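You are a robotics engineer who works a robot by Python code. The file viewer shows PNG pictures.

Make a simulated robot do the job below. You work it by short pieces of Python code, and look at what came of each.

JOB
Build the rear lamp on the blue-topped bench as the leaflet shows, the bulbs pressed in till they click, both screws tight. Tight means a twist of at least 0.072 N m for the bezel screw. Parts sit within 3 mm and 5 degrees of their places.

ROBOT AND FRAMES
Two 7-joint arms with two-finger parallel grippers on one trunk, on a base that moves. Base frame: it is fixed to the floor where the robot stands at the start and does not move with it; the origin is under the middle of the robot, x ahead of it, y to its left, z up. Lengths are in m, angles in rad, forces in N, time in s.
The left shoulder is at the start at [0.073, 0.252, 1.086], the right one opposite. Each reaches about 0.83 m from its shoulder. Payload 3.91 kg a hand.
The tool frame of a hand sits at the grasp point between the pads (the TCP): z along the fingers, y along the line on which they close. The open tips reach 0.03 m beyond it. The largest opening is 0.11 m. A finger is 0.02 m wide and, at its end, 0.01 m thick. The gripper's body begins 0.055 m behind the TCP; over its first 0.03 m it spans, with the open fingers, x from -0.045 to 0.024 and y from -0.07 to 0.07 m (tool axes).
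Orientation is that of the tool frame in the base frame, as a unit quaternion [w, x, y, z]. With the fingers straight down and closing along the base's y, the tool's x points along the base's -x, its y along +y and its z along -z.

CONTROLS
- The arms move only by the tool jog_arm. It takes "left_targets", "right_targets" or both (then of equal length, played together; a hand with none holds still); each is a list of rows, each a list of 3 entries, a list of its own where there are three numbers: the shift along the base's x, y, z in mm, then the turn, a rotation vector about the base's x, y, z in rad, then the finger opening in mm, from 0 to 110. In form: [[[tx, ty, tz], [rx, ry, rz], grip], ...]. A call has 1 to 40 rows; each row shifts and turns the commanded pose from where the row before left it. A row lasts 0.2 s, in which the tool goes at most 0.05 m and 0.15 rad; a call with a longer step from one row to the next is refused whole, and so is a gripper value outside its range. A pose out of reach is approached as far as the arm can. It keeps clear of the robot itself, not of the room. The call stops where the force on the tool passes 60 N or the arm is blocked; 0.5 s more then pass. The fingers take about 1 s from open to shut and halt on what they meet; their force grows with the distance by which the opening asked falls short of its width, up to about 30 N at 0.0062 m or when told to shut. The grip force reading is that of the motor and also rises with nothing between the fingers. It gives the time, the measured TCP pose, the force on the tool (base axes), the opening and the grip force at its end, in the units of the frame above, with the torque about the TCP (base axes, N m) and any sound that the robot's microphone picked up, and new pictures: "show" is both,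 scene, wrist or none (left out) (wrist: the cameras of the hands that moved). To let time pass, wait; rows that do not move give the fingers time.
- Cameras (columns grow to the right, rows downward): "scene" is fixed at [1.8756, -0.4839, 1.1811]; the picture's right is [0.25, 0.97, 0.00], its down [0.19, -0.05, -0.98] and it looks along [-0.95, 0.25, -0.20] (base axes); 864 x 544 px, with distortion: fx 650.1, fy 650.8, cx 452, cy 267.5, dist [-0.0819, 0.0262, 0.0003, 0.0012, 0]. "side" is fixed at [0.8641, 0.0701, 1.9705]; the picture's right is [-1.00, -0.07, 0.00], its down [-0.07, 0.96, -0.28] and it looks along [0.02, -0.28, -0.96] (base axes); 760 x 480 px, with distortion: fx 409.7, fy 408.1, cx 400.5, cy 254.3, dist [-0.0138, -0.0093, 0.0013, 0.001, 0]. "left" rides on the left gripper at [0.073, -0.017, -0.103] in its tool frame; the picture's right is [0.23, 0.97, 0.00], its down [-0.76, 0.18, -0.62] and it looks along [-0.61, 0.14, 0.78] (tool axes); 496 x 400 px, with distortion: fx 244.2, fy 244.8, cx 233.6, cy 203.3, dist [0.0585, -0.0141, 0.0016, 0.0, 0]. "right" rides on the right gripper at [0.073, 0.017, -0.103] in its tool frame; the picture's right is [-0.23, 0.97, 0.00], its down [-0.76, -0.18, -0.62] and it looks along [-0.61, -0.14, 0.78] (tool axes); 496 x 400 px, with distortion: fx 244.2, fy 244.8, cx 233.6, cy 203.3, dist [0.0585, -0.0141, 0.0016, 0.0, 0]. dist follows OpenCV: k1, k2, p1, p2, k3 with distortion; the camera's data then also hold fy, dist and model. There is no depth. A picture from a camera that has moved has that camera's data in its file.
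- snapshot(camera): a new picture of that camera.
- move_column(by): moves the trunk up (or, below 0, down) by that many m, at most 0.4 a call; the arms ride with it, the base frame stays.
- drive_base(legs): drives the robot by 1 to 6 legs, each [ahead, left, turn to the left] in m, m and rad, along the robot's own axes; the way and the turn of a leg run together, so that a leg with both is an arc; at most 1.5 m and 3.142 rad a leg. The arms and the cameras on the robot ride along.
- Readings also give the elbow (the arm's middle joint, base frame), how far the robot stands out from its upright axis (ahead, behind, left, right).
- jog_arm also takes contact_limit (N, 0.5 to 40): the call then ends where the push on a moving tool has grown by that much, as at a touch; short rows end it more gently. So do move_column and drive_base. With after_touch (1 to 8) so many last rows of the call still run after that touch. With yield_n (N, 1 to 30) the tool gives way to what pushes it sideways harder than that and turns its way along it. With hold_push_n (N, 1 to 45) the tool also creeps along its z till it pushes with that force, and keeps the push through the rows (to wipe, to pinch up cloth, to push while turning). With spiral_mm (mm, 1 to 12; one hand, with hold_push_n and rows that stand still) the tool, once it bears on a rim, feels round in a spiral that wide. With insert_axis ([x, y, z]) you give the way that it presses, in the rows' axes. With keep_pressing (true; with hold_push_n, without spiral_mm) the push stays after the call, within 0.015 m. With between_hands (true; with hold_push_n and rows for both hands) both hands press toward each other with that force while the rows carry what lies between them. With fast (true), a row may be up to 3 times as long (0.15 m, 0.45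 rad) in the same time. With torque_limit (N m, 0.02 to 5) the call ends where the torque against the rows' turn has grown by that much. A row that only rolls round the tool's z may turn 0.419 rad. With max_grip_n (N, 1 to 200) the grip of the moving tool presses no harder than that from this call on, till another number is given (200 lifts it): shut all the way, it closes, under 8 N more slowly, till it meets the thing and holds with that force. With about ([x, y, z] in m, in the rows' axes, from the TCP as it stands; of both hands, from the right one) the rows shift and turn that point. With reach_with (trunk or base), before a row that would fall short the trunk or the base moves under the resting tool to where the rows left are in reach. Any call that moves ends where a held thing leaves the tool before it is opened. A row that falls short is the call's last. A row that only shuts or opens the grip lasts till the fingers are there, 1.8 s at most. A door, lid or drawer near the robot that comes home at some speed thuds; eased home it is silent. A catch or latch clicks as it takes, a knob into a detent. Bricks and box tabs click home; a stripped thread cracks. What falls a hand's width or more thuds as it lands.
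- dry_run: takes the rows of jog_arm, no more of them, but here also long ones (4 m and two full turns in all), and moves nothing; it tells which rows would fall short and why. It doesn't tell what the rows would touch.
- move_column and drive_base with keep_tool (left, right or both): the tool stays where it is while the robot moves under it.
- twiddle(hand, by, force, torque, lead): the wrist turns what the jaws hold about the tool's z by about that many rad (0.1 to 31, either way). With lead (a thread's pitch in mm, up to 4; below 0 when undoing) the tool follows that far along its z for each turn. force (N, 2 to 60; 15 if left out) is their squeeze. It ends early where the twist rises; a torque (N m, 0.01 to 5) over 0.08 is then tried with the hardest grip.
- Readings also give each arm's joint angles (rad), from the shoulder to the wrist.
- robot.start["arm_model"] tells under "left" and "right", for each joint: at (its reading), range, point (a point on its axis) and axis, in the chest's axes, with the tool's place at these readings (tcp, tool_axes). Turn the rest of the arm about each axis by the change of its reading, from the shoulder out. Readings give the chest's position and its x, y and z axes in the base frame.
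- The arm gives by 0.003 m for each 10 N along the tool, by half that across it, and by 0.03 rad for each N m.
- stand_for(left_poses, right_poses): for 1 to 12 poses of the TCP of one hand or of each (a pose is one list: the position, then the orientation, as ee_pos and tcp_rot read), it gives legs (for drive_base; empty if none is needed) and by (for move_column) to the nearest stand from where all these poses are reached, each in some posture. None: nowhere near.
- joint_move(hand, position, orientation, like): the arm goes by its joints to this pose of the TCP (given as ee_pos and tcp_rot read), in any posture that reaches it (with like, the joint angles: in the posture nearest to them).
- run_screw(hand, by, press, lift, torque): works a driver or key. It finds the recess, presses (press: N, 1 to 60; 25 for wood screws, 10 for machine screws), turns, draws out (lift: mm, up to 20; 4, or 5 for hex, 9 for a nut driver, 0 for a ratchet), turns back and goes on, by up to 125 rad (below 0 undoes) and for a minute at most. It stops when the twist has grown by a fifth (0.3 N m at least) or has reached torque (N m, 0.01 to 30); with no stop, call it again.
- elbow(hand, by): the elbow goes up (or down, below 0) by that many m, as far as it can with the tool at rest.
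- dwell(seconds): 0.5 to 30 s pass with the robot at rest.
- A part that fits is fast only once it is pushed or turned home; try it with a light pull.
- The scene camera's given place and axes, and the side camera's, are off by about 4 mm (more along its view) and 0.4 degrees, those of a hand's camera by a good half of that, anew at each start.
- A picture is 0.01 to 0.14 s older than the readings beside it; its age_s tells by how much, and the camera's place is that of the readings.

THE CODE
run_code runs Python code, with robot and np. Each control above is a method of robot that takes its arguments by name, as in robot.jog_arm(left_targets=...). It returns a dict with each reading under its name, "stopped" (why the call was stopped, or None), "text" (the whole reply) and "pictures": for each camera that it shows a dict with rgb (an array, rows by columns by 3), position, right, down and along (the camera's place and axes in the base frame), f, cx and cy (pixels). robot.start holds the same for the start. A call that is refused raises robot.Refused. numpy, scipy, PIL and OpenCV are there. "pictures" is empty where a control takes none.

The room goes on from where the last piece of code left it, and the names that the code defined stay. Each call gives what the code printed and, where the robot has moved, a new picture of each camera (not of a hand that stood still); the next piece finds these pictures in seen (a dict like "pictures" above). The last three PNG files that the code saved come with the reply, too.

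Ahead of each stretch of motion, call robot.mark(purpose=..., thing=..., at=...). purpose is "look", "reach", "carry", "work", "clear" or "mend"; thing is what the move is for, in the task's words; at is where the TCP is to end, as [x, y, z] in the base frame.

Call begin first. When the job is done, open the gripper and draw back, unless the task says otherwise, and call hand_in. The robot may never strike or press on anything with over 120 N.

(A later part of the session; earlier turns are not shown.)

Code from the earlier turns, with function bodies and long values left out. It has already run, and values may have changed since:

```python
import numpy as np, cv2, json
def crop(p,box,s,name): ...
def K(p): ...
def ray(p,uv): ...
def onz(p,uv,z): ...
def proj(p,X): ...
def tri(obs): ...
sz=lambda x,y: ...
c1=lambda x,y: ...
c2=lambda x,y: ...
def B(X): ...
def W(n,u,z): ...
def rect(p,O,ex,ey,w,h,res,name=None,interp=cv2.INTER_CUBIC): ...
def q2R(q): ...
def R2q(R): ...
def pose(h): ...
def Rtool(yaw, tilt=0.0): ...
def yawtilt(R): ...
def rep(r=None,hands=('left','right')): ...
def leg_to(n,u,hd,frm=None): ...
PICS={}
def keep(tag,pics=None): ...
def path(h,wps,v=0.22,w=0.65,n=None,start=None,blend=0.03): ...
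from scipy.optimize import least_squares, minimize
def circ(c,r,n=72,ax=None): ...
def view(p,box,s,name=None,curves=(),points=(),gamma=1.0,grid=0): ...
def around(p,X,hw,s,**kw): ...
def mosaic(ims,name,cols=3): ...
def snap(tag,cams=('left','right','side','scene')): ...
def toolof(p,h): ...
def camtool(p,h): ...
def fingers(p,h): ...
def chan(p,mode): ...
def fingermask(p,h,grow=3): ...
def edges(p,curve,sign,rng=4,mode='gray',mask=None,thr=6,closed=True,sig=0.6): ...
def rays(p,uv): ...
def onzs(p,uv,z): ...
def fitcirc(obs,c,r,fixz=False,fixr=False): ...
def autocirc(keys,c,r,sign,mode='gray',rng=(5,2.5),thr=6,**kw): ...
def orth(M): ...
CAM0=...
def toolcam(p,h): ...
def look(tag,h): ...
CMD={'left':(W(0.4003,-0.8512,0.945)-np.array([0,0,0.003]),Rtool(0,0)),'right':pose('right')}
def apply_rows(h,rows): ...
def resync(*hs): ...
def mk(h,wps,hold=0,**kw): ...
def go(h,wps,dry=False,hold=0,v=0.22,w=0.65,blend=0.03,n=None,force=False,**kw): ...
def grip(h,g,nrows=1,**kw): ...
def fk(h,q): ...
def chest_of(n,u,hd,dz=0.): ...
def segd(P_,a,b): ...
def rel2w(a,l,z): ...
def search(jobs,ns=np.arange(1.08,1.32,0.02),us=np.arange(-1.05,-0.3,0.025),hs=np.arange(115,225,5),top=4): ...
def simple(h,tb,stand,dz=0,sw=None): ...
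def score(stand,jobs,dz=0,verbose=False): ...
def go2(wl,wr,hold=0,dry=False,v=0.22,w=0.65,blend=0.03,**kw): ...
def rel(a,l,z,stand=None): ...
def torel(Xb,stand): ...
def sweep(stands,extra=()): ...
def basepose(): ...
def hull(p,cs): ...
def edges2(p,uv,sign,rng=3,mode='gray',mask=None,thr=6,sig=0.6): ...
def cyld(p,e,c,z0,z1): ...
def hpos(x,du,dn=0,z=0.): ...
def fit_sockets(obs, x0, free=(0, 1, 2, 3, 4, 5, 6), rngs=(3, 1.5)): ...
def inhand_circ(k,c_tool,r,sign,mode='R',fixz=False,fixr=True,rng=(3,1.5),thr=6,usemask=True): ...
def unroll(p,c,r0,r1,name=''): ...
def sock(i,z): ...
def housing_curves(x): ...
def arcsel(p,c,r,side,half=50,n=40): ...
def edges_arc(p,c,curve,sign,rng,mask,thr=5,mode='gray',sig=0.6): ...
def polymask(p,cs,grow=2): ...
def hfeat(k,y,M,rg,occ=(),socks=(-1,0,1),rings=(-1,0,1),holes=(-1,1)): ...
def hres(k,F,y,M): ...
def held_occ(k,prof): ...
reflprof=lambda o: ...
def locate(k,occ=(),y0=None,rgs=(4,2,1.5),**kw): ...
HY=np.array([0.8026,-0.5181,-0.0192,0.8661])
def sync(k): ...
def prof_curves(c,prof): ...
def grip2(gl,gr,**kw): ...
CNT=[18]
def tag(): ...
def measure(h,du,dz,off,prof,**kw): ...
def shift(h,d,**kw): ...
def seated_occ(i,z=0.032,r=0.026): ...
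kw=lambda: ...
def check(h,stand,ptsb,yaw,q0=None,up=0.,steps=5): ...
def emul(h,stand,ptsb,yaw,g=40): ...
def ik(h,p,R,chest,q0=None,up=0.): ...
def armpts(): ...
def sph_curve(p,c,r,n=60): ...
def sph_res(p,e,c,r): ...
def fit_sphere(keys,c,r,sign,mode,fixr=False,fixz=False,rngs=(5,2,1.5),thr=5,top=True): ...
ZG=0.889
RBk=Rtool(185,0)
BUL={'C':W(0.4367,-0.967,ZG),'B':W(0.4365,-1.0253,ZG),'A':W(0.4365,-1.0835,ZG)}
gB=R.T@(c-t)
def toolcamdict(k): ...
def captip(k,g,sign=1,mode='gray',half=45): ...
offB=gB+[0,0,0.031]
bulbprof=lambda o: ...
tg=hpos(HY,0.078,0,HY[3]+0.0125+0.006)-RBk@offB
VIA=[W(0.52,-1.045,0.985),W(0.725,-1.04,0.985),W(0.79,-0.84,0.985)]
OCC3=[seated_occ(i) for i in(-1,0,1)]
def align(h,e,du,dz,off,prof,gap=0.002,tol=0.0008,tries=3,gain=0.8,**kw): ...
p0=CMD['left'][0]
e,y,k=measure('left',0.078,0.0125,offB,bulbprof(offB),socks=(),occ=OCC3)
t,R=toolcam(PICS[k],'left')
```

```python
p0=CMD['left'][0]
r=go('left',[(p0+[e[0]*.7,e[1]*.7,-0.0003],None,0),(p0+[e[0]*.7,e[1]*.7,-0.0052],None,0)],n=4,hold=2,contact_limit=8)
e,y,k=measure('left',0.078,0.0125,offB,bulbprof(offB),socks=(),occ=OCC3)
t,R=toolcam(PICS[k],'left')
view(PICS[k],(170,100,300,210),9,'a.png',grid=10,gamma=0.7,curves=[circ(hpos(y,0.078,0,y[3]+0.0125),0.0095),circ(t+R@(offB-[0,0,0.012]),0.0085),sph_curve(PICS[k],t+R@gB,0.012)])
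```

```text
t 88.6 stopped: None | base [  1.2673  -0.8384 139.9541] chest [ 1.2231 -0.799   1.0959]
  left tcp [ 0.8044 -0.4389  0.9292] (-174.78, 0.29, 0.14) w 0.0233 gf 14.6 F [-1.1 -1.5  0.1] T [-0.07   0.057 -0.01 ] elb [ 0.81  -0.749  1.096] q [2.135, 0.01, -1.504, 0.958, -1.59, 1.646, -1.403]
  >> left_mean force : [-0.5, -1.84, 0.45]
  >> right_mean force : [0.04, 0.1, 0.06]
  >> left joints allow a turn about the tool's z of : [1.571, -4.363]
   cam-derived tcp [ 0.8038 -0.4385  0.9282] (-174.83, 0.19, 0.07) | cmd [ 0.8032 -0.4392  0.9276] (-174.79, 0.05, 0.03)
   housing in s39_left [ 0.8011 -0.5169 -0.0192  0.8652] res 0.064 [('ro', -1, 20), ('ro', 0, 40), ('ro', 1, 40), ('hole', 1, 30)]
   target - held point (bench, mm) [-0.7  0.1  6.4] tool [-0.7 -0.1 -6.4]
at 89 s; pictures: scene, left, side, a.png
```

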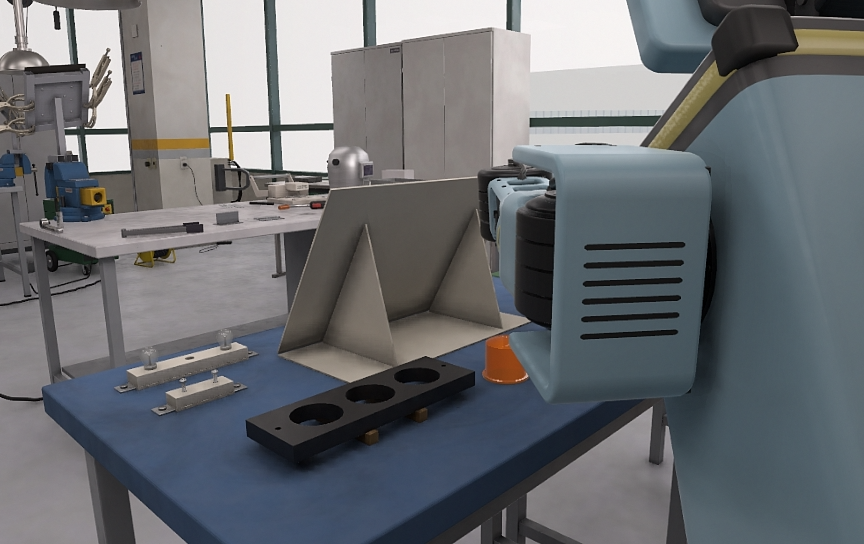

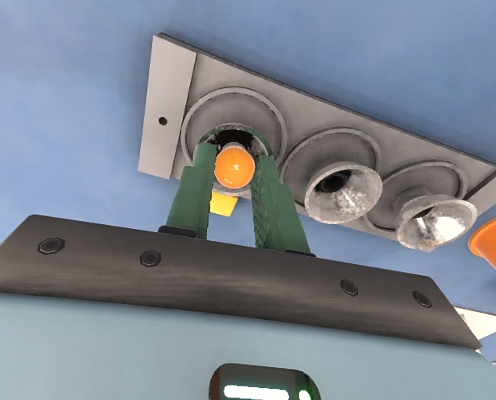

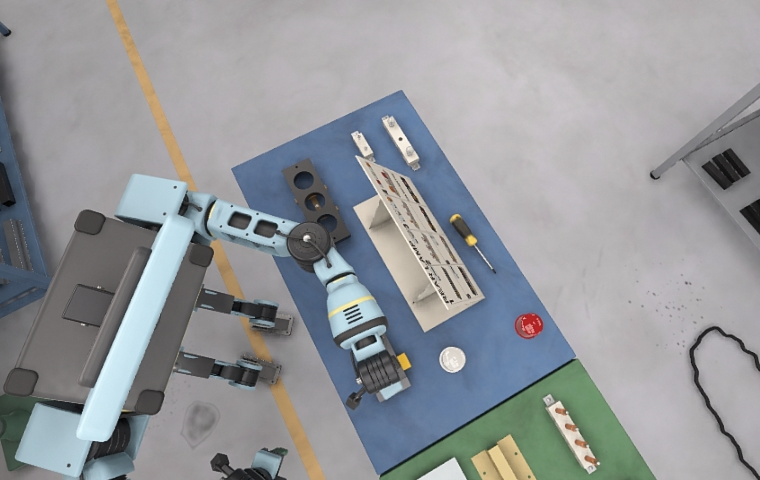

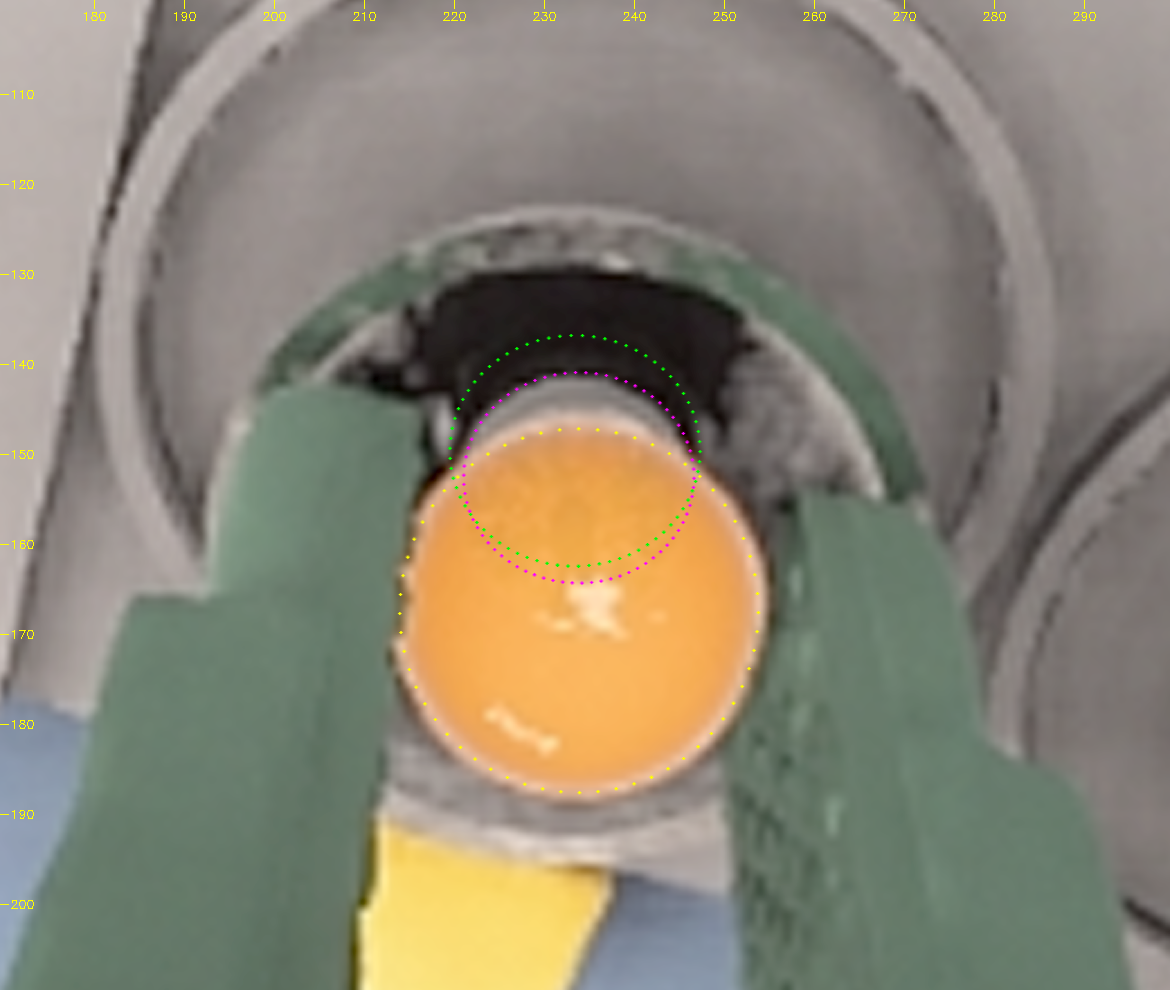

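```python
def press_bulb(du,e,lim=16,name='bulb'):
    # e: socket top minus cap tip, as last measured
    p0=CMD['left'][0];zs=p0[2]+e[2]-0.0125+0.0125   # TCP height with the cap tip at the socket's mouth
    z_seat=zs-0.012+ (0.030-(offB[2]-0.031)+0.012)     # TCP height with the tips on the seated globe
    robot.mark(purpose='work',thing=name,at=[float(p0[0]),float(p0[1]),float(z_seat)])
    up=z_seat+0.011-p0[2];dx=(e*[0.7,0.7,0]+CMD['left'][1]@np.array([offB[0],0,0]))*1000
    rows=[[[0,0,0],[0,0,0],33.],[[0,0,up*400],[0,0,0],33.],[[float(dx[0]),float(dx[1]),up*600],[0,0,0],31.],[[0,0,0],[0,0,0],0.]]
    r=robot.jog_arm(left_targets=rows);apply_rows('left',rows);rep(r,('left',))
    k=tag();p=look(k,'left')
    rows=[[[0,0,-2.5],[0,0,0],0.]]*8
    r=robot.jog_arm(left_targets=rows,contact_limit=lim);apply_rows('left',rows);rep(r,('left',));resync('left')
    print('z_seat',z_seat);return k
k0=press_bulb(0.078,e,name='amber bulb')
k=tag();L=look(k,'left');k+='_left'
y=locate(k,OCC3,socks=());t,R=sync(k);print('tips above floor',t[2]-0.03-y[3])
mosaic([view(PICS[k0+'_left'],(170,100,300,210),6,grid=10,gamma=0.7),view(L,(170,100,300,210),6,grid=10,gamma=0.7)],'m.png')
```

```text
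t 91.6 stopped: None | base [  1.2673  -0.8384 139.9541] chest [ 1.2232 -0.7988  1.0959]
  left tcp [ 0.8047 -0.4382  0.9509] (-174.78, 0.29, 0.14) w 0.0001 gf 23.8 F [0.2 0.5 0.2] T [0.052 0.026 0.01 ] elb [ 0.816 -0.744  1.108] q [2.168, 0.002, -1.489, 0.939, -1.574, 1.676, -1.41]
  >> left joints allow a turn about the tool's z of : [1.571, -4.363]
   cam-derived tcp [ 0.805  -0.4376  0.9491] (-174.89, 0.13, 0.12) | cmd [ 0.803  -0.4385  0.9497] (-174.79, 0.05, 0.03)
t 93.5 stopped: None | base [  1.2673  -0.8384 139.9541] chest [ 1.2256 -0.8015  1.0947]
  left tcp [ 0.8038 -0.4389  0.9394] (-174.68, 0.47, -0.04) w 0.0001 gf 23.4 F [-1.4 -1.2 14.8] T [-0.068  0.079 -0.03 ] elb [ 0.814 -0.748  1.104] q [2.15, 0.005, -1.497, 0.946, -1.587, 1.656, -1.408]
  >> left joints allow a turn about the tool's z of : [1.571, -4.363]
  >> heard : snap
z_seat 0.938721598152251
   cam-derived tcp [ 0.8035 -0.44    0.9386] (-174.82, 0.35, -0.17) | cmd [ 0.8035 -0.44    0.9386] (-174.82, 0.35, -0.17)
   housing in s41_left [ 0.8015 -0.5189 -0.0196  0.8652] res 0.064 [('ro', -1, 22), ('ro', 0, 40), ('ro', 1, 40), ('hole', 1, 30)]
tips above floor 0.04336590622500969
at 94 s; pictures: scene, left, side, m.png
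```

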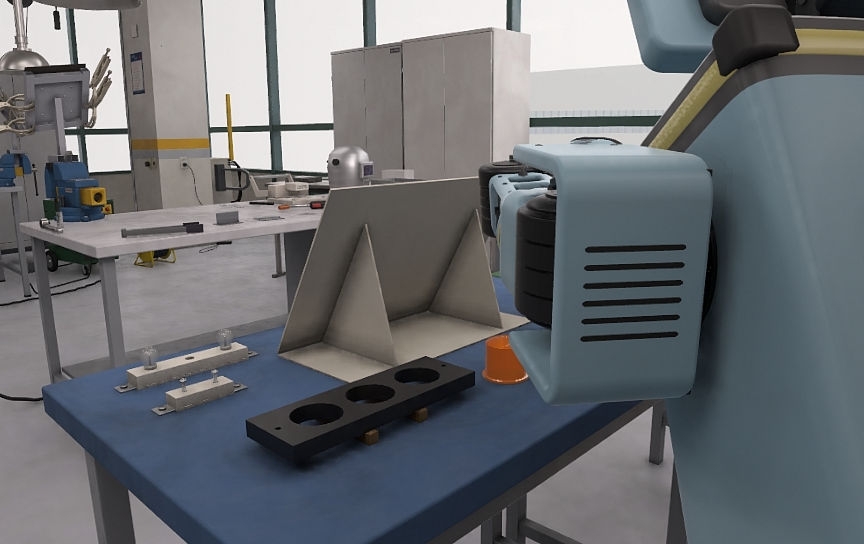

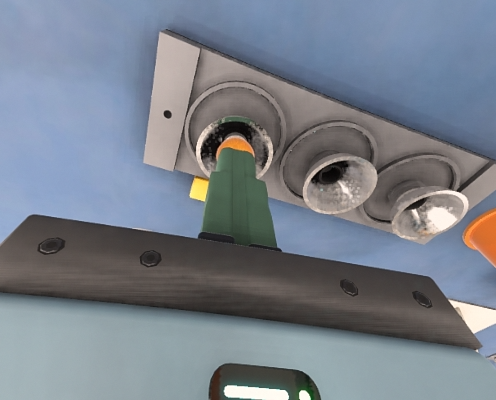

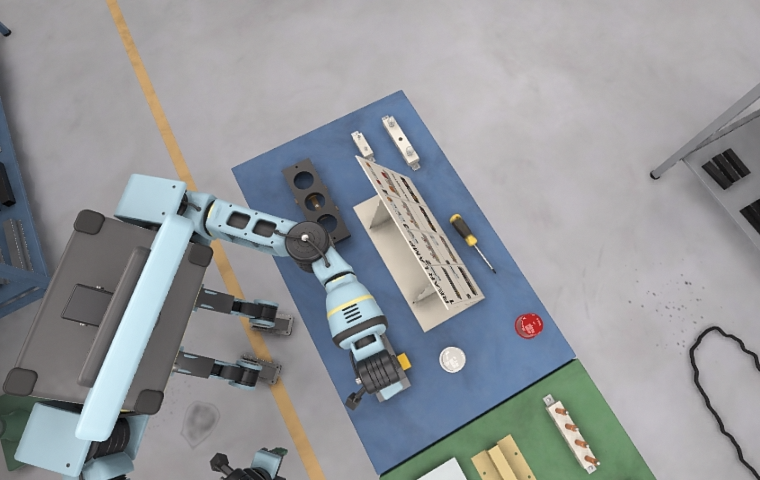

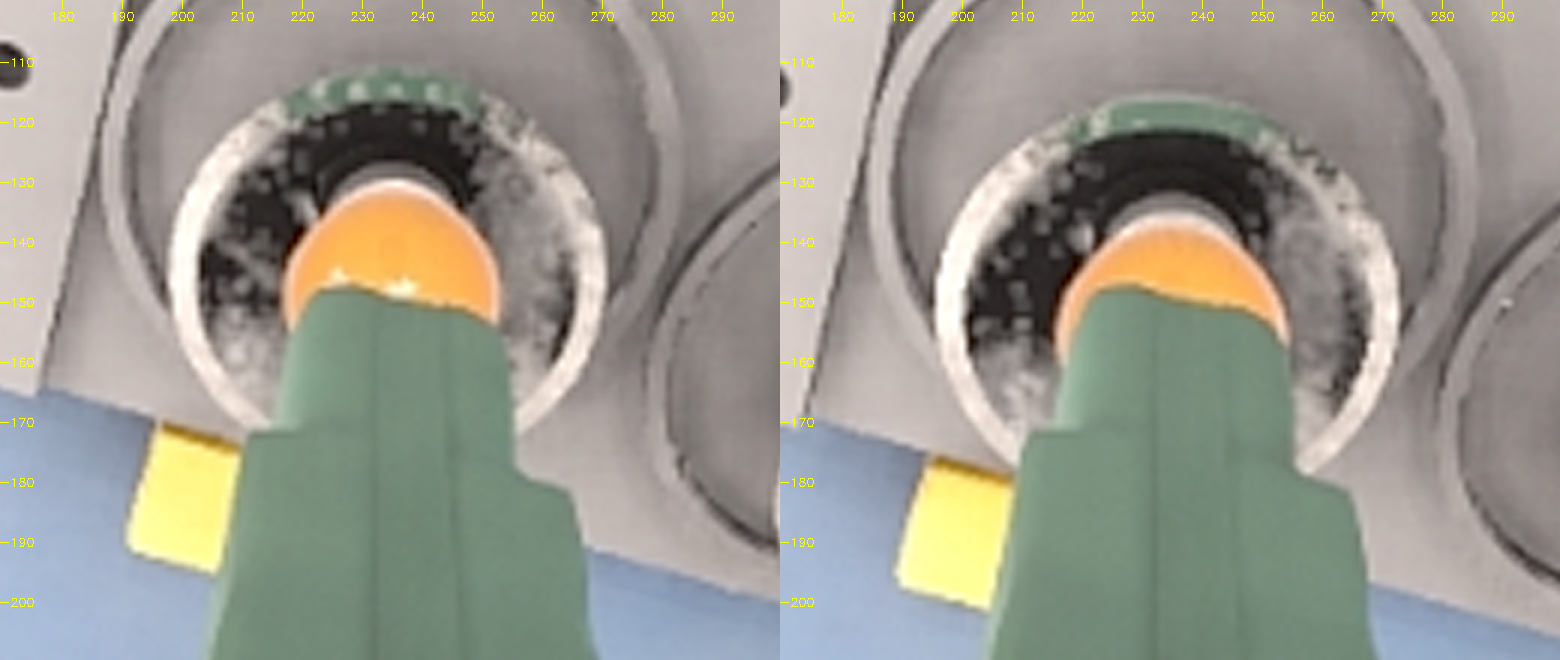

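```python
CMD['left']=(W(0.8035,-0.4395,0.9297),Rtool(185.2,0.05))
def goto_bulb(nm):
    p0=CMD['left'][0];b=BUL[nm]
    robot.mark(purpose='reach',thing='clear bulb',at=list(b+[0,0,0.026]))
    wps=[(np.r_[p0[:2],0.975],RBk,0),(VIA[2]-[0,0,0.01],None,38),(VIA[1]-[0,0,0.01],None,38),(W(0.50,min(-1.03,B(b)[1]),0.97),None,38),(b+[0,0,0.068],None,38),(b+[0,0,0.046],None,38)]
    return go('left',wps,hold=3,blend=0.035)
def fit_clear(k,c):
    p=PICS[k];m=fingermask(p,'left',2);c=np.array(c)
    for rg in(5,2,1.5):
        cc=c-[0,0,0.019]
        e1=edges_arc(p,cc,arcsel(p,cc,0.0085,'near',55),1,rg,m,5)
        cu=sph_curve(p,c,0.012,90);e2=edges(p,cu,1,rg,'B-R',m,2.5)
        if len(e2):
            d=rays(p,e2);d/=np.linalg.norm(d,axis=1)[:,None];v=c-np.array(p['position']);e2=e2[((d@v)[:,None]*d-v)[:,2]>0.002]
        f=lambda x:np.r_[np.linalg.norm(onzs(p,e1,cc[2])[:,:2]-x,axis=1)-0.0085,sph_res(p,e2,np.r_[x,c[2]],0.012) if len(e2) else []]*1000
        s=least_squares(f,c[:2],loss='soft_l1',f_scale=0.2,x_scale=1e-3);c=np.r_[s.x,c[2]]
    t,R=toolcam(p,'left');print('   bulb',B(c),'tool',R.T@(c-t),round(float(np.median(np.abs(s.fun))),3),len(e1),len(e2));return c
print('test on amber');fit_clear('s31_left',W(0.4365,-1.0249,ZG))
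r=goto_bulb('C')
k=tag();L=look(k,'left');k+='_left';t,R=sync(k)
c=fit_clear(k,BUL['C'])
view(L,(150,90,320,220),8,'a.png',grid=10,curves=[sph_curve(L,c,0.012),circ(c-[0,0,0.019],0.0085)],gamma=1.5)
```

```text
test on amber
   bulb [ 0.4368 -1.0248  0.889 ] tool [0.     0.0001 0.0272] 0.275 39 40
t 99.2 stopped: None | base [  1.2673  -0.8384 139.9541] chest [ 1.2244 -0.7986  1.0966]
  left tcp [ 0.4352 -0.9653  0.9368] (-175.29, 0.11, -0.04) w 0.0384 gf 0.0 F [0.6 0.9 0.6] T [0.036 0.001 0.   ] elb [ 0.727 -1.067  1.088] q [2.096, 1.042, -1.367, 0.78, -1.712, 1.7, -2.63]
  >> left_mean force : [-0.41, -0.05, -0.57]
  >> right_mean force : [0.23, -0.04, -0.34]
  >> left joints allow a turn about the tool's z of : [0.349, -5.585]
   cam-derived tcp [ 0.4337 -0.9671  0.9362] (-175.29, 0.07, -0.12) | cmd [ 0.4367 -0.967   0.935 ] (-175.0, -0.0, 0.0)
   bulb [ 0.4352 -0.9689  0.889 ] tool [0.0013 0.002  0.0472] 0.254 40 28
at 99 s; pictures: scene, left, side, a.png
```

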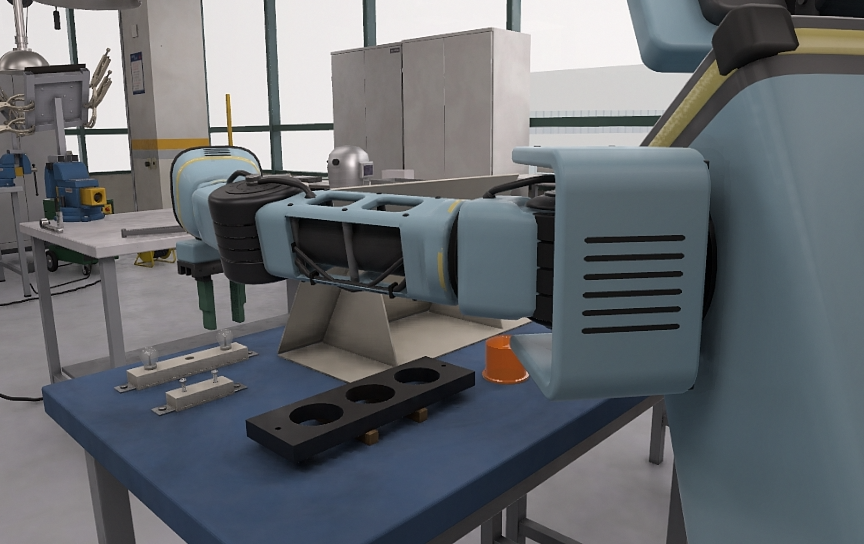

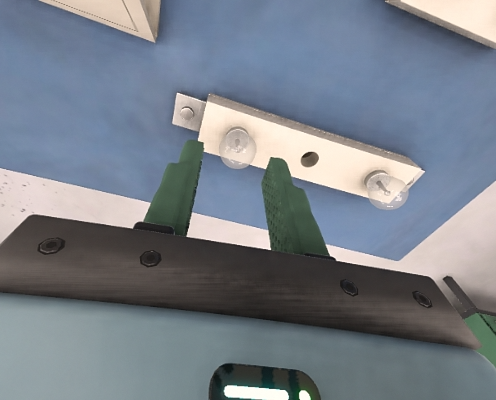

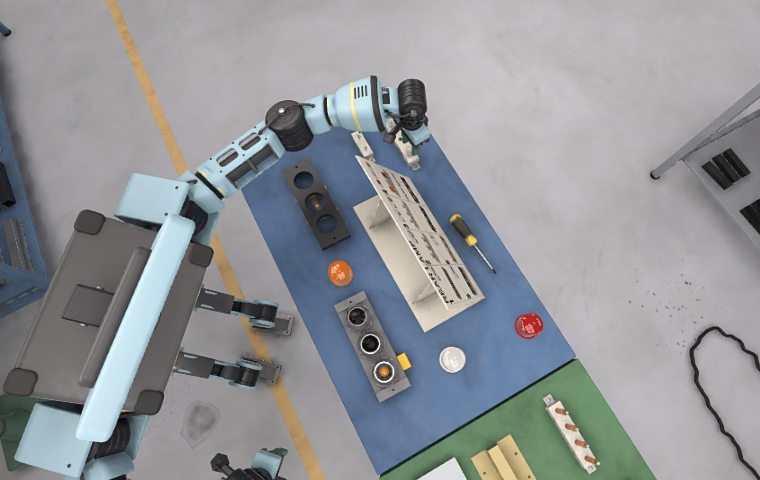

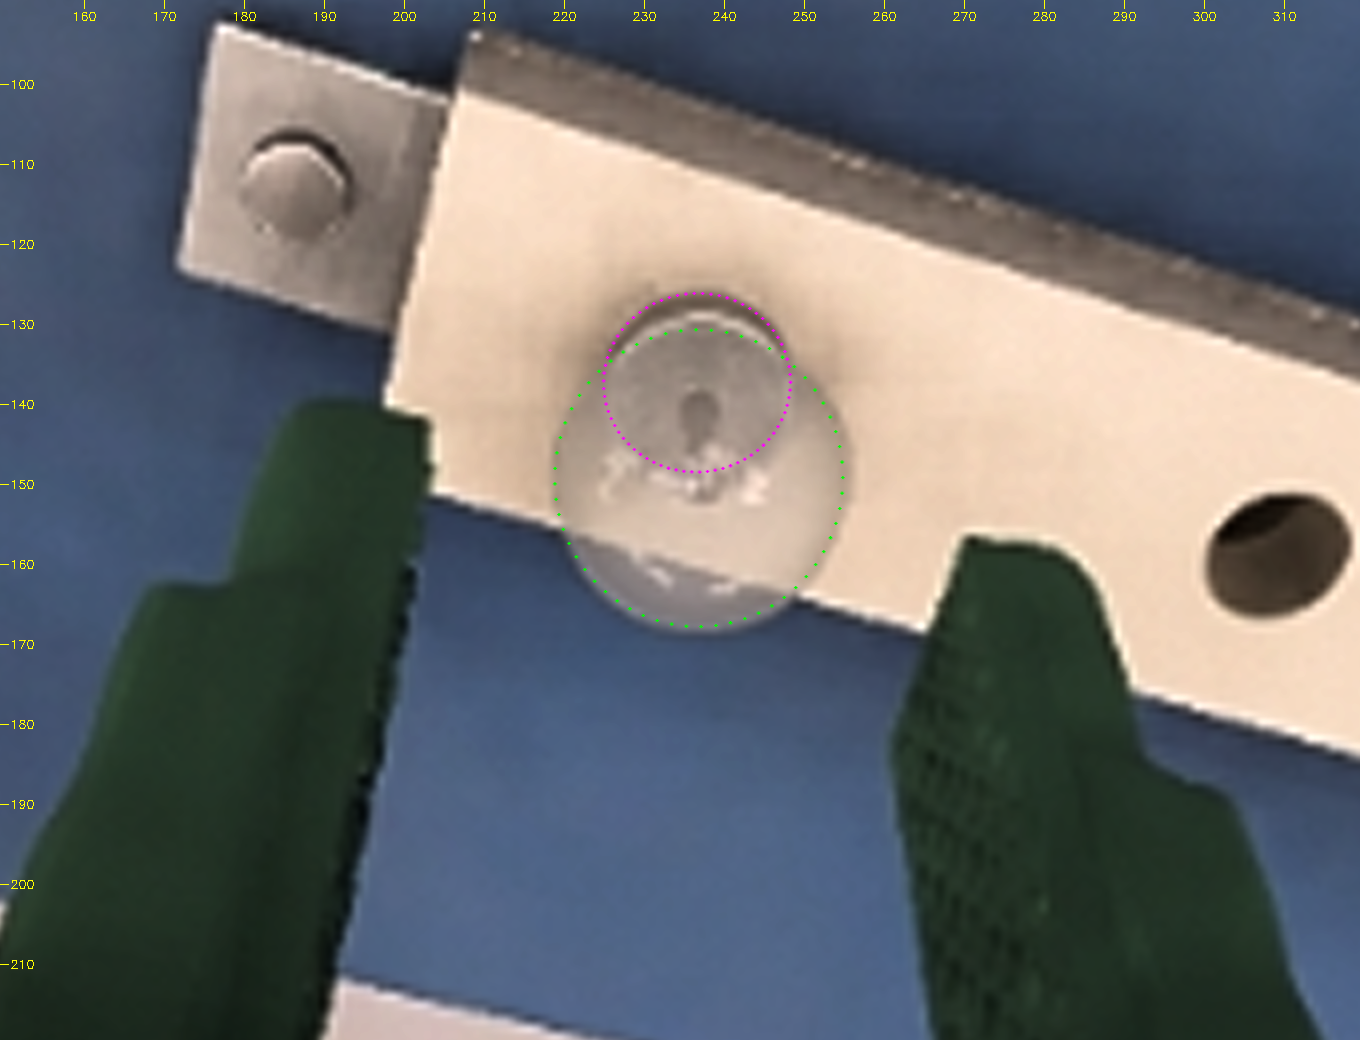

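```python
def take_bulb(c,du):
    global gB,offB
    t=CMD['left'][0];d=c+[0,0,0.0255]-t
    go('left',[(t+d*[0.65,0.65,1],None,38)],hold=2,v=0.06)
    k=tag();look(k,'left');k+='_left';t,R=sync(k);c=fit_clear(k,c);g=R.T@(c-t)
    assert abs(g[1])<0.0025 and abs(g[0])<0.003 and 0.023<g[2]<0.029,g
    d=(c+[0,0,0.0258]-t)*[0.6,0.6,1]*1000 if (abs(g[1])>0.001 or g[2]>0.0268) else np.zeros(3)
    rows=[[[float(x) for x in d],[0,0,0],34.],[[0,0,0],[0,0,0],0.]]
    r=robot.jog_arm(left_targets=rows,max_grip_n=14);apply_rows('left',rows);rep(r,('left',))
    assert r['left_gripper_width']>0.02
    k=tag();look(k,'left');k+='_left';t,R=sync(k);c=fit_clear(k,c);gB=R.T@(c-t);offB=gB+[0,0,0.031]
    p0=CMD['left'][0];tg=hpos(HY,du,0,HY[3]+0.0125+0.005)-RBk@offB
    robot.mark(purpose='carry',thing='clear bulb',at=list(tg))
    wps=[(p0+[0,0,0.05],None,0),(W(0.50,min(-1.035,B(p0)[1]),0.985),None,0),(VIA[1],None,0),(VIA[2],None,0),(np.r_[tg[:2],0.985],None,0),(tg,None,0)]
    go('left',wps,hold=4,blend=0.03)
    e,y,k=measure('left',du,0.0125,offB,bulbprof(offB),socks=(),occ=OCC3)
    ct=captip(k,gB,-1);print('   cap tip',ct,'globe',gB)
    t,R=toolcam(PICS[k],'left')
    view(PICS[k],(170,100,300,210),9,'a.png',grid=10,gamma=0.7,curves=[circ(hpos(y,du,0,y[3]+0.0125),0.0095),circ(t+R@offB,0.006),sph_curve(PICS[k],t+R@gB,0.012)])
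    return e,y,k
e,y,k=take_bulb(c,0)
```

```text
t 100.5 stopped: None | base [  1.2673  -0.8384 139.9541] chest [ 1.2244 -0.7987  1.0966]
  left tcp [ 0.4374 -0.9675  0.9152] (-175.29, 0.11, -0.04) w 0.0384 gf 0.1 F [ 0.5  0.4 -1.1] T [-0.03  -0.028  0.04 ] elb [ 0.731 -1.072  1.08 ] q [2.046, 1.063, -1.365, 0.815, -1.696, 1.658, -2.616]
  >> left_mean force : [0.14, 0.35, -0.02]
  >> right_mean force : [0.05, 0.21, -0.08]
  >> left joints allow a turn about the tool's z of : [0.349, -5.585]
   cam-derived tcp [ 0.438  -0.9671  0.9138] (-175.25, 0.02, -0.15) | cmd [ 0.4347 -0.9683  0.9145] (-175.0, -0.0, 0.0)
   bulb [ 0.4374 -0.9671  0.889 ] tool [-0.0006  0.      0.0248] 0.297 39 33
t 102.0 stopped: None | base [  1.2673  -0.8384 139.9541] chest [ 1.2244 -0.7987  1.0966]
  left tcp [ 0.4374 -0.9675  0.9152] (-175.29, 0.11, -0.04) w 0.0236 gf 12.0 F [ 0.4 -0.1  0.5] T [-0.011  0.019 -0.01 ] elb [ 0.731 -1.072  1.08 ] q [2.046, 1.063, -1.365, 0.815, -1.696, 1.658, -2.616]
  >> left_mean force : [0.19, 0.02, 0.34]
  >> right_mean force : [0.06, 0.01, 0.3]
  >> left joints allow a turn about the tool's z of : [0.349, -5.585]
   cam-derived tcp [ 0.438  -0.9671  0.9138] (-175.24, 0.01, -0.15) | cmd [ 0.438  -0.9671  0.9138] (-175.0, -0.0, 0.0)
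   bulb [ 0.4374 -0.9671  0.889 ] tool [-0.0006 -0.0001  0.0248] 0.204 39 30
t 107.7 stopped: None | base [  1.2673  -0.8384 139.9541] chest [ 1.2248 -0.7996  1.0934]
  left tcp [ 0.8011 -0.5197  0.9397] (-175.29, 0.04, 0.11) w 0.0236 gf 12.0 F [0.2 0.3 0.3] T [ 0.022 -0.002  0.   ] elb [ 0.753 -0.822  1.098] q [2.133, 0.295, -1.463, 1.412, -1.567, 1.688, -1.241]
  >> left_mean force : [-0.19, 0.08, -0.43]
  >> right_mean force : [-0.14, 0.43, 0.07]
  >> left joints allow a turn about the tool's z of : [1.745, -4.189]
   cam-derived tcp [ 0.8006 -0.5189  0.9392] (-175.26, -0.07, 0.11) | cmd [ 0.8032 -0.5181  0.9394] (-175.0, -0.0, 0.0)
   housing in s45_left [ 0.8018 -0.5175 -0.0186  0.8654] res 0.064 [('ro', -1, 39), ('ro', 0, 40), ('ro', 1, 40), ('hole', -1, 8), ('hole', 1, 30)]
   target - held point (bench, mm) [ 1.7  1.5 -5.6] tool [ 1.8 -1.4  5.6]
   cap tip (array([-0.0014,  0.0002,  0.0558]), 0.071, 40) globe [-0.0006 -0.0001  0.0248]
at 108 s; pictures: scene, left, side, a.png
```

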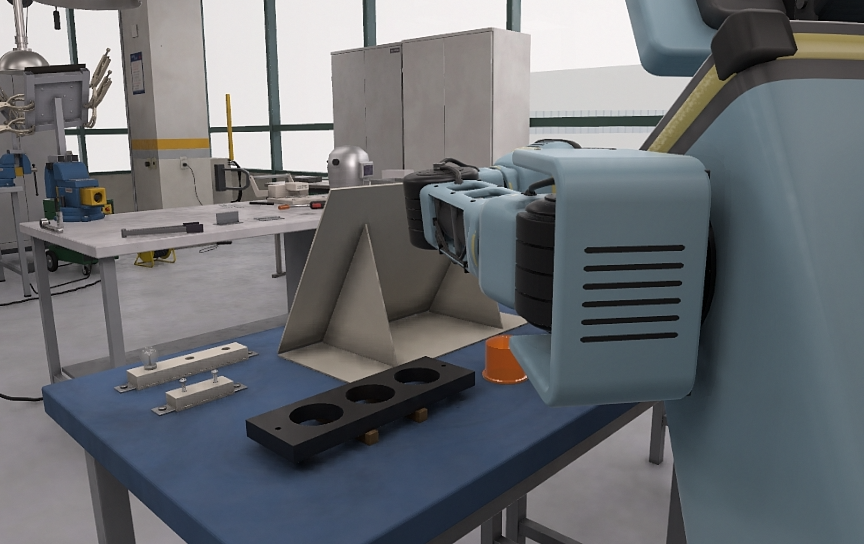

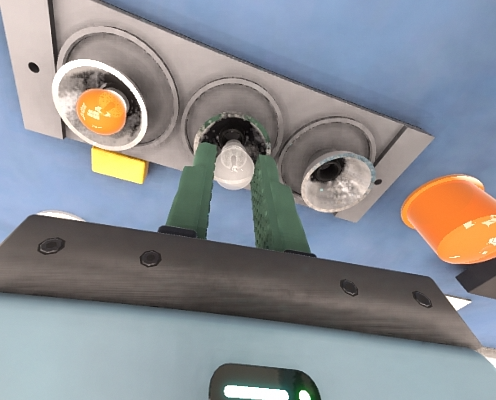

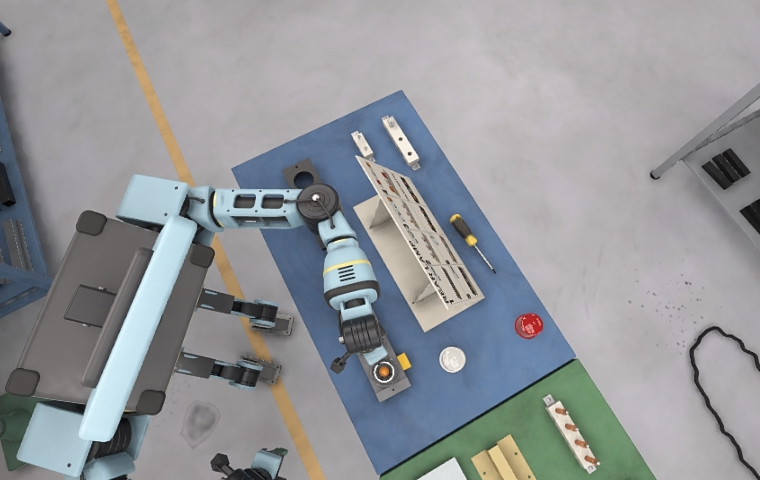

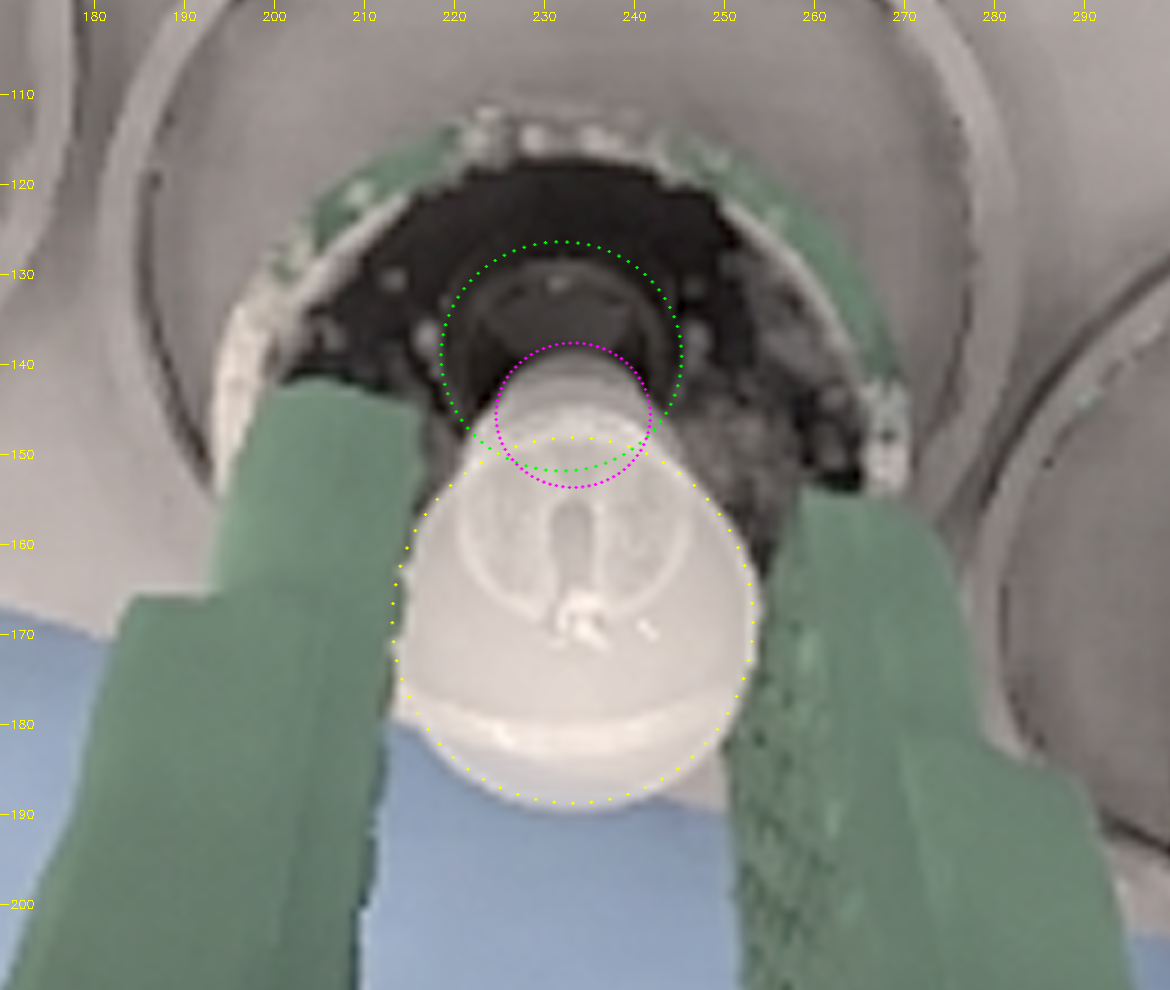

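```python
def feed_bulb(du,e,k):
    global offB
    ct=captip(k,gB,-1)[0];t,R=toolcam(PICS[k],'left');new=np.array([0.75*ct[0]+0.25*offB[0],0.5*ct[1]+0.5*offB[1],offB[2]]);e=e-R@(new-offB);offB=new
    if np.hypot(e[0],e[1])>0.0009:
        e,y,k=align('left',e,du,0.0125,offB,bulbprof(offB),tries=2,tol=0.0012,gain=0.7,socks=(),occ=OCC3)
    assert np.hypot(e[0],e[1])<0.0014
    depth=0.0125-(0.032-(offB[2]-0.03))-0.0008;p0=CMD['left'][0]
    r=go('left',[(p0+[e[0]*.6,e[1]*.6,e[2]+0.001],None,0),(p0+e*[.6,.6,1]+[0,0,-depth],None,0)],n=5,hold=1,contact_limit=8)
    e,y,k=measure('left',du,0.0125,offB,bulbprof(offB),socks=(),occ=OCC3);print('wanted depth',depth)
    return e,y,k
def press_bulb(du,e,lim=18,name='bulb'):
    p0=CMD['left'][0];zs=p0[2]+e[2];z_seat=zs-0.012+(0.030-(offB[2]-0.031)+0.012)
    robot.mark(purpose='work',thing=name,at=[float(p0[0]),float(p0[1]),float(z_seat)])
    up=z_seat+0.011-p0[2];dx=(e*[0.7,0.7,0]+CMD['left'][1]@np.array([offB[0],0,0]))*1000
    rows=[[[0,0,0],[0,0,0],33.],[[0,0,up*400],[0,0,0],33.],[[float(dx[0]),float(dx[1]),up*600],[0,0,0],31.],[[0,0,0],[0,0,0],0.]]
    r=robot.jog_arm(left_targets=rows);apply_rows('left',rows);rep(r,('left',))
    rows=[[[0,0,-2.5],[0,0,0],0.]]*8
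    r=robot.jog_arm(left_targets=rows,contact_limit=lim);apply_rows('left',rows);rep(r,('left',))
    if r['stopped']: resync('left')
    k=tag();L=look(k,'left');k+='_left';y=locate(k,OCC3,socks=());t,R=toolcam(L,'left');print('tips above floor',t[2]-0.03-y[3]);return r
e,y,k=feed_bulb(0,e,k)
if e[2]>0.004: r=press_bulb(0,e,name='clear bulb')
```

```text
t 108.6 stopped: None | base [  1.2673  -0.8384 139.9541] chest [ 1.2248 -0.7996  1.0934]
  left tcp [ 0.8025 -0.5171  0.9362] (-175.15, -0.07, 0.15) w 0.0236 gf 11.3 F [-0.5 -0.3 -0.9] T [-0.002 -0.022 -0.03 ] elb [ 0.757 -0.821  1.09 ] q [2.128, 0.288, -1.464, 1.408, -1.571, 1.684, -1.237]
  >> left joints allow a turn about the tool's z of : [1.745, -4.189]
   cam-derived tcp [ 0.8017 -0.5189  0.9358] (-175.18, -0.12, -0.05) | cmd [ 0.8022 -0.5177  0.9357] (-175.0, -0.0, 0.0)
   housing in s46_left [ 0.8007 -0.5193 -0.0171  0.8649] res 0.064 [('ro', -1, 39), ('ro', 0, 40), ('ro', 1, 40), ('hole', -1, 12), ('hole', 1, 30)]
   target - held point (bench, mm) [ 0.1 -0.3 -2.6] tool [0.1 0.3 2.6]
t 110.0 stopped: None | base [  1.2673  -0.8384 139.9541] chest [ 1.2249 -0.7999  1.0934]
  left tcp [ 0.8055 -0.517   0.9285] (-175.04, 0.07, 0.22) w 0.0236 gf 11.2 F [-1.  -2.5  1.4] T [-0.14   0.078  0.01 ] elb [ 0.751 -0.82   1.086] q [2.117, 0.286, -1.473, 1.414, -1.581, 1.676, -1.23]
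  >> left joints allow a turn about the tool's z of : [1.745, -4.189]
   cam-derived tcp [ 0.8052 -0.5185  0.9281] (-175.2, 0.07, 0.11) | cmd [ 0.8017 -0.519   0.9277] (-175.0, -0.0, 0.0)
   housing in s47_left [ 0.802  -0.5191 -0.0177  0.8651] res 0.065 [('ro', -1, 39), ('ro', 0, 40), ('ro', 1, 40), ('hole', -1, 9), ('hole', 1, 30)]
   target - held point (bench, mm) [-1.9 -0.3  5.3] tool [-1.9  0.1 -5.3]
wanted depth 0.005472361005033953
t 113.0 stopped: None | base [  1.2673  -0.8384 139.9541] chest [ 1.2248 -0.7989  1.0985]
  left tcp [ 0.8022 -0.5165  0.9495] (-175.18, 0.15, 0.07) w 0.0 gf 0.1 F [ 0.  -0.4 -1.3] T [ 0.006 -0.028 -0.01 ] elb [ 0.759 -0.818  1.102] q [2.14, 0.284, -1.466, 1.395, -1.559, 1.691, -1.243]
  >> left joints allow a turn about the tool's z of : [1.745, -4.189]
t 115.5 stopped: stopped in row 8 (left hand): the force on the tool changed by as much as was asked; the commanded pose now lies on the row's line, as far along as the tool got | base [  1.2673  -0.8384 139.8395] chest [ 1.2251 -0.7989  1.0984]
  left tcp [ 0.802  -0.5172  0.9395] (-175.15, 0.32, -0.47) w 0.0 gf 0.1 F [0.6 1.5 3. ] T [ 0.048 -0.055  0.03 ] elb [ 0.755 -0.822  1.097] q [2.124, 0.293, -1.473, 1.415, -1.576, 1.67, -1.236]
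  >> left joints allow a turn about the tool's z of : [1.745, -4.189]
  >> heard : snap
  >> stopped in row 8 (left hand) : the force on the tool changed by as much as was asked; the commanded pose now lies on the row's line, as far along as the tool got
   cam-derived tcp [ 0.8017 -0.517   0.9382] (-175.29, 0.11, -0.59) | cmd [ 0.8017 -0.517   0.9382] (-175.29, 0.11, -0.59)
   housing in s48_left [ 0.8011 -0.5175 -0.0194  0.8645] res 0.056 [('ro', -1, 40), ('ro', 0, 40), ('ro', 1, 40), ('hole', 1, 30)]
tips above floor 0.043691413460835826
at 115 s; pictures: scene, left, side
```

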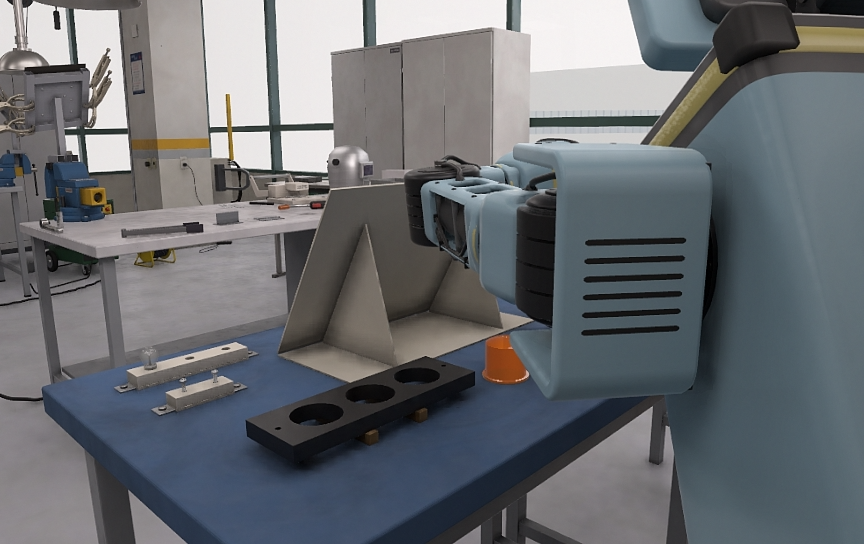

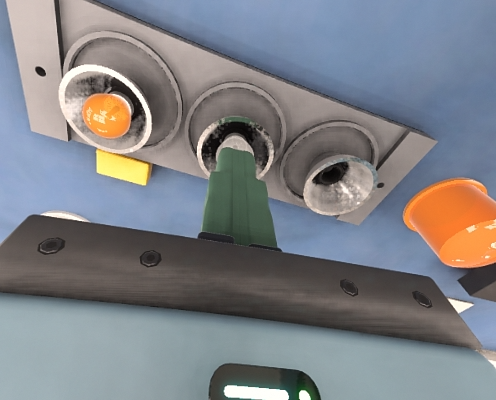

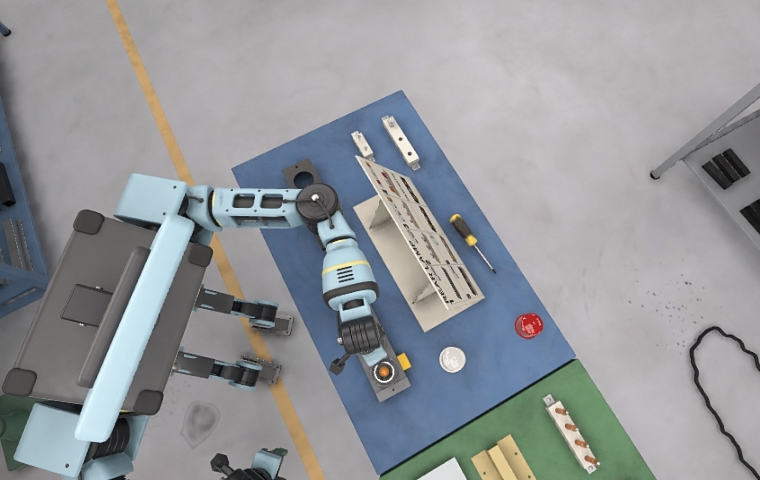

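```python
def resync(*hs,rot=False):
    for h in hs or('left','right'):
        r=robot.snapshot(camera=h);t,R=toolcam(r['pictures'][h],h);CMD[h]=(t,R if rot else CMD[h][1])
CMD['left']=(CMD['left'][0]-[0,0,0.001],RBk)
r=goto_bulb('A')
k=tag();L=look(k,'left');k+='_left';t,R=sync(k)
c=fit_clear(k,BUL['A'])
assert np.linalg.norm(c-BUL['A'])<0.004
e,y,k=take_bulb(c,-0.078)
```

```text
t 120.6 stopped: None | base [  1.2673  -0.8384 139.9541] chest [ 1.2248 -0.8001  1.0996]
  left tcp [ 0.436  -1.0861  0.9365] (-175.15, 0.15, 0.07) w 0.0374 gf 0.0 F [-0.3 -0.4  1.2] T [0.022 0.034 0.01 ] elb [ 0.74  -1.112  1.092] q [2.07, 1.187, -1.319, 0.682, -1.754, 1.698, -2.876]
  >> left_mean force : [0.05, -0.08, -0.21]
  >> right_mean force : [0.03, -0.13, -0.07]
  >> left joints allow a turn about the tool's z of : [0.0, -5.76]
   cam-derived tcp [ 0.4355 -1.0874  0.9369] (-175.29, 0.13, 0.1) | cmd [ 0.4365 -1.0835  0.935 ] (-175.0, 0.0, 0.0)
   bulb [ 0.4371 -1.0851  0.889 ] tool [ 0.0019 -0.0022  0.0479] 0.272 40 34
t 121.9 stopped: None | base [  1.2673  -0.8384 139.9541] chest [ 1.2249 -0.8002  1.0996]
  left tcp [ 0.4364 -1.0825  0.9159] (-175.15, 0.15, 0.07) w 0.0374 gf 0.0 F [-0.4  0.4  0. ] T [ 0.004 -0.05  -0.01 ] elb [ 0.746 -1.115  1.085] q [2.009, 1.199, -1.316, 0.716, -1.723, 1.653, -2.852]
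  >> left_mean force : [0.29, -0.03, -0.26]
  >> right_mean force : [0.11, -0.22, -0.61]
  >> left joints allow a turn about the tool's z of : [0.175, -5.76]
   cam-derived tcp [ 0.4371 -1.0822  0.917 ] (-175.34, 0.1, 0.13) | cmd [ 0.4366 -1.0859  0.9145] (-175.0, 0.0, 0.0)
   bulb [ 0.4366 -1.0837  0.889 ] tool [-0.0006  0.0014  0.028 ] 0.301 40 20
t 123.2 stopped: None | base [  1.2673  -0.8384 139.9541] chest [ 1.2248 -0.8001  1.0996]
  left tcp [ 0.4367 -1.0834  0.9135] (-175.15, 0.11, -0.04) w 0.0233 gf 11.8 F [ 0.2 -0.1  0.4] T [0.019 0.011 0.03 ] elb [ 0.741 -1.114  1.083] q [2.004, 1.197, -1.316, 0.709, -1.721, 1.648, -2.857]
  >> left joints allow a turn about the tool's z of : [0.0, -5.76]
   cam-derived tcp [ 0.4377 -1.0825  0.9121] (-175.29, 0.06, 0.1) | cmd [ 0.4368 -1.0831  0.9148] (-175.0, 0.0, 0.0)
   bulb [ 0.4381 -1.0826  0.889 ] tool [0.0004 0.     0.0231] 0.203 38 31
t 128.3 stopped: None | base [  1.2673  -0.8384 139.9541] chest [ 1.2254 -0.7994  1.0989]
  left tcp [ 0.7998 -0.5954  0.9384] (-175.15, 0.11, -0.04) w 0.0233 gf 11.8 F [ 0.   0.2 -0.9] T [-0.022  0.002  0.02 ] elb [ 0.728 -0.892  1.092] q [2.094, 0.522, -1.447, 1.731, -1.56, 1.693, -1.148]
  >> left_mean force : [0.03, -0.09, -0.17]
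  >> right_mean force : [0.39, -0.07, -0.14]
  >> left joints allow a turn about the tool's z of : [1.745, -4.189]
   cam-derived tcp [ 0.8    -0.5961  0.9371] (-175.3, 0.05, 0.18) | cmd [ 0.8007 -0.5961  0.9377] (-175.0, 0.0, 0.0)
   housing in s52_left [ 0.8011 -0.5184 -0.0195  0.8648] res 0.06 [('ro', -1, 40), ('ro', 0, 40), ('ro', 1, 21), ('hole', -1, 30)]
   target - held point (bench, mm) [-0.7 -0.  -5.7] tool [-0.7 -0.1  5.7]
   cap tip (array([0.    , 0.0004, 0.0541]), 0.003, 40) globe [0.0004 0.     0.0231]
at 128 s; pictures: scene, left, side, a.png
```

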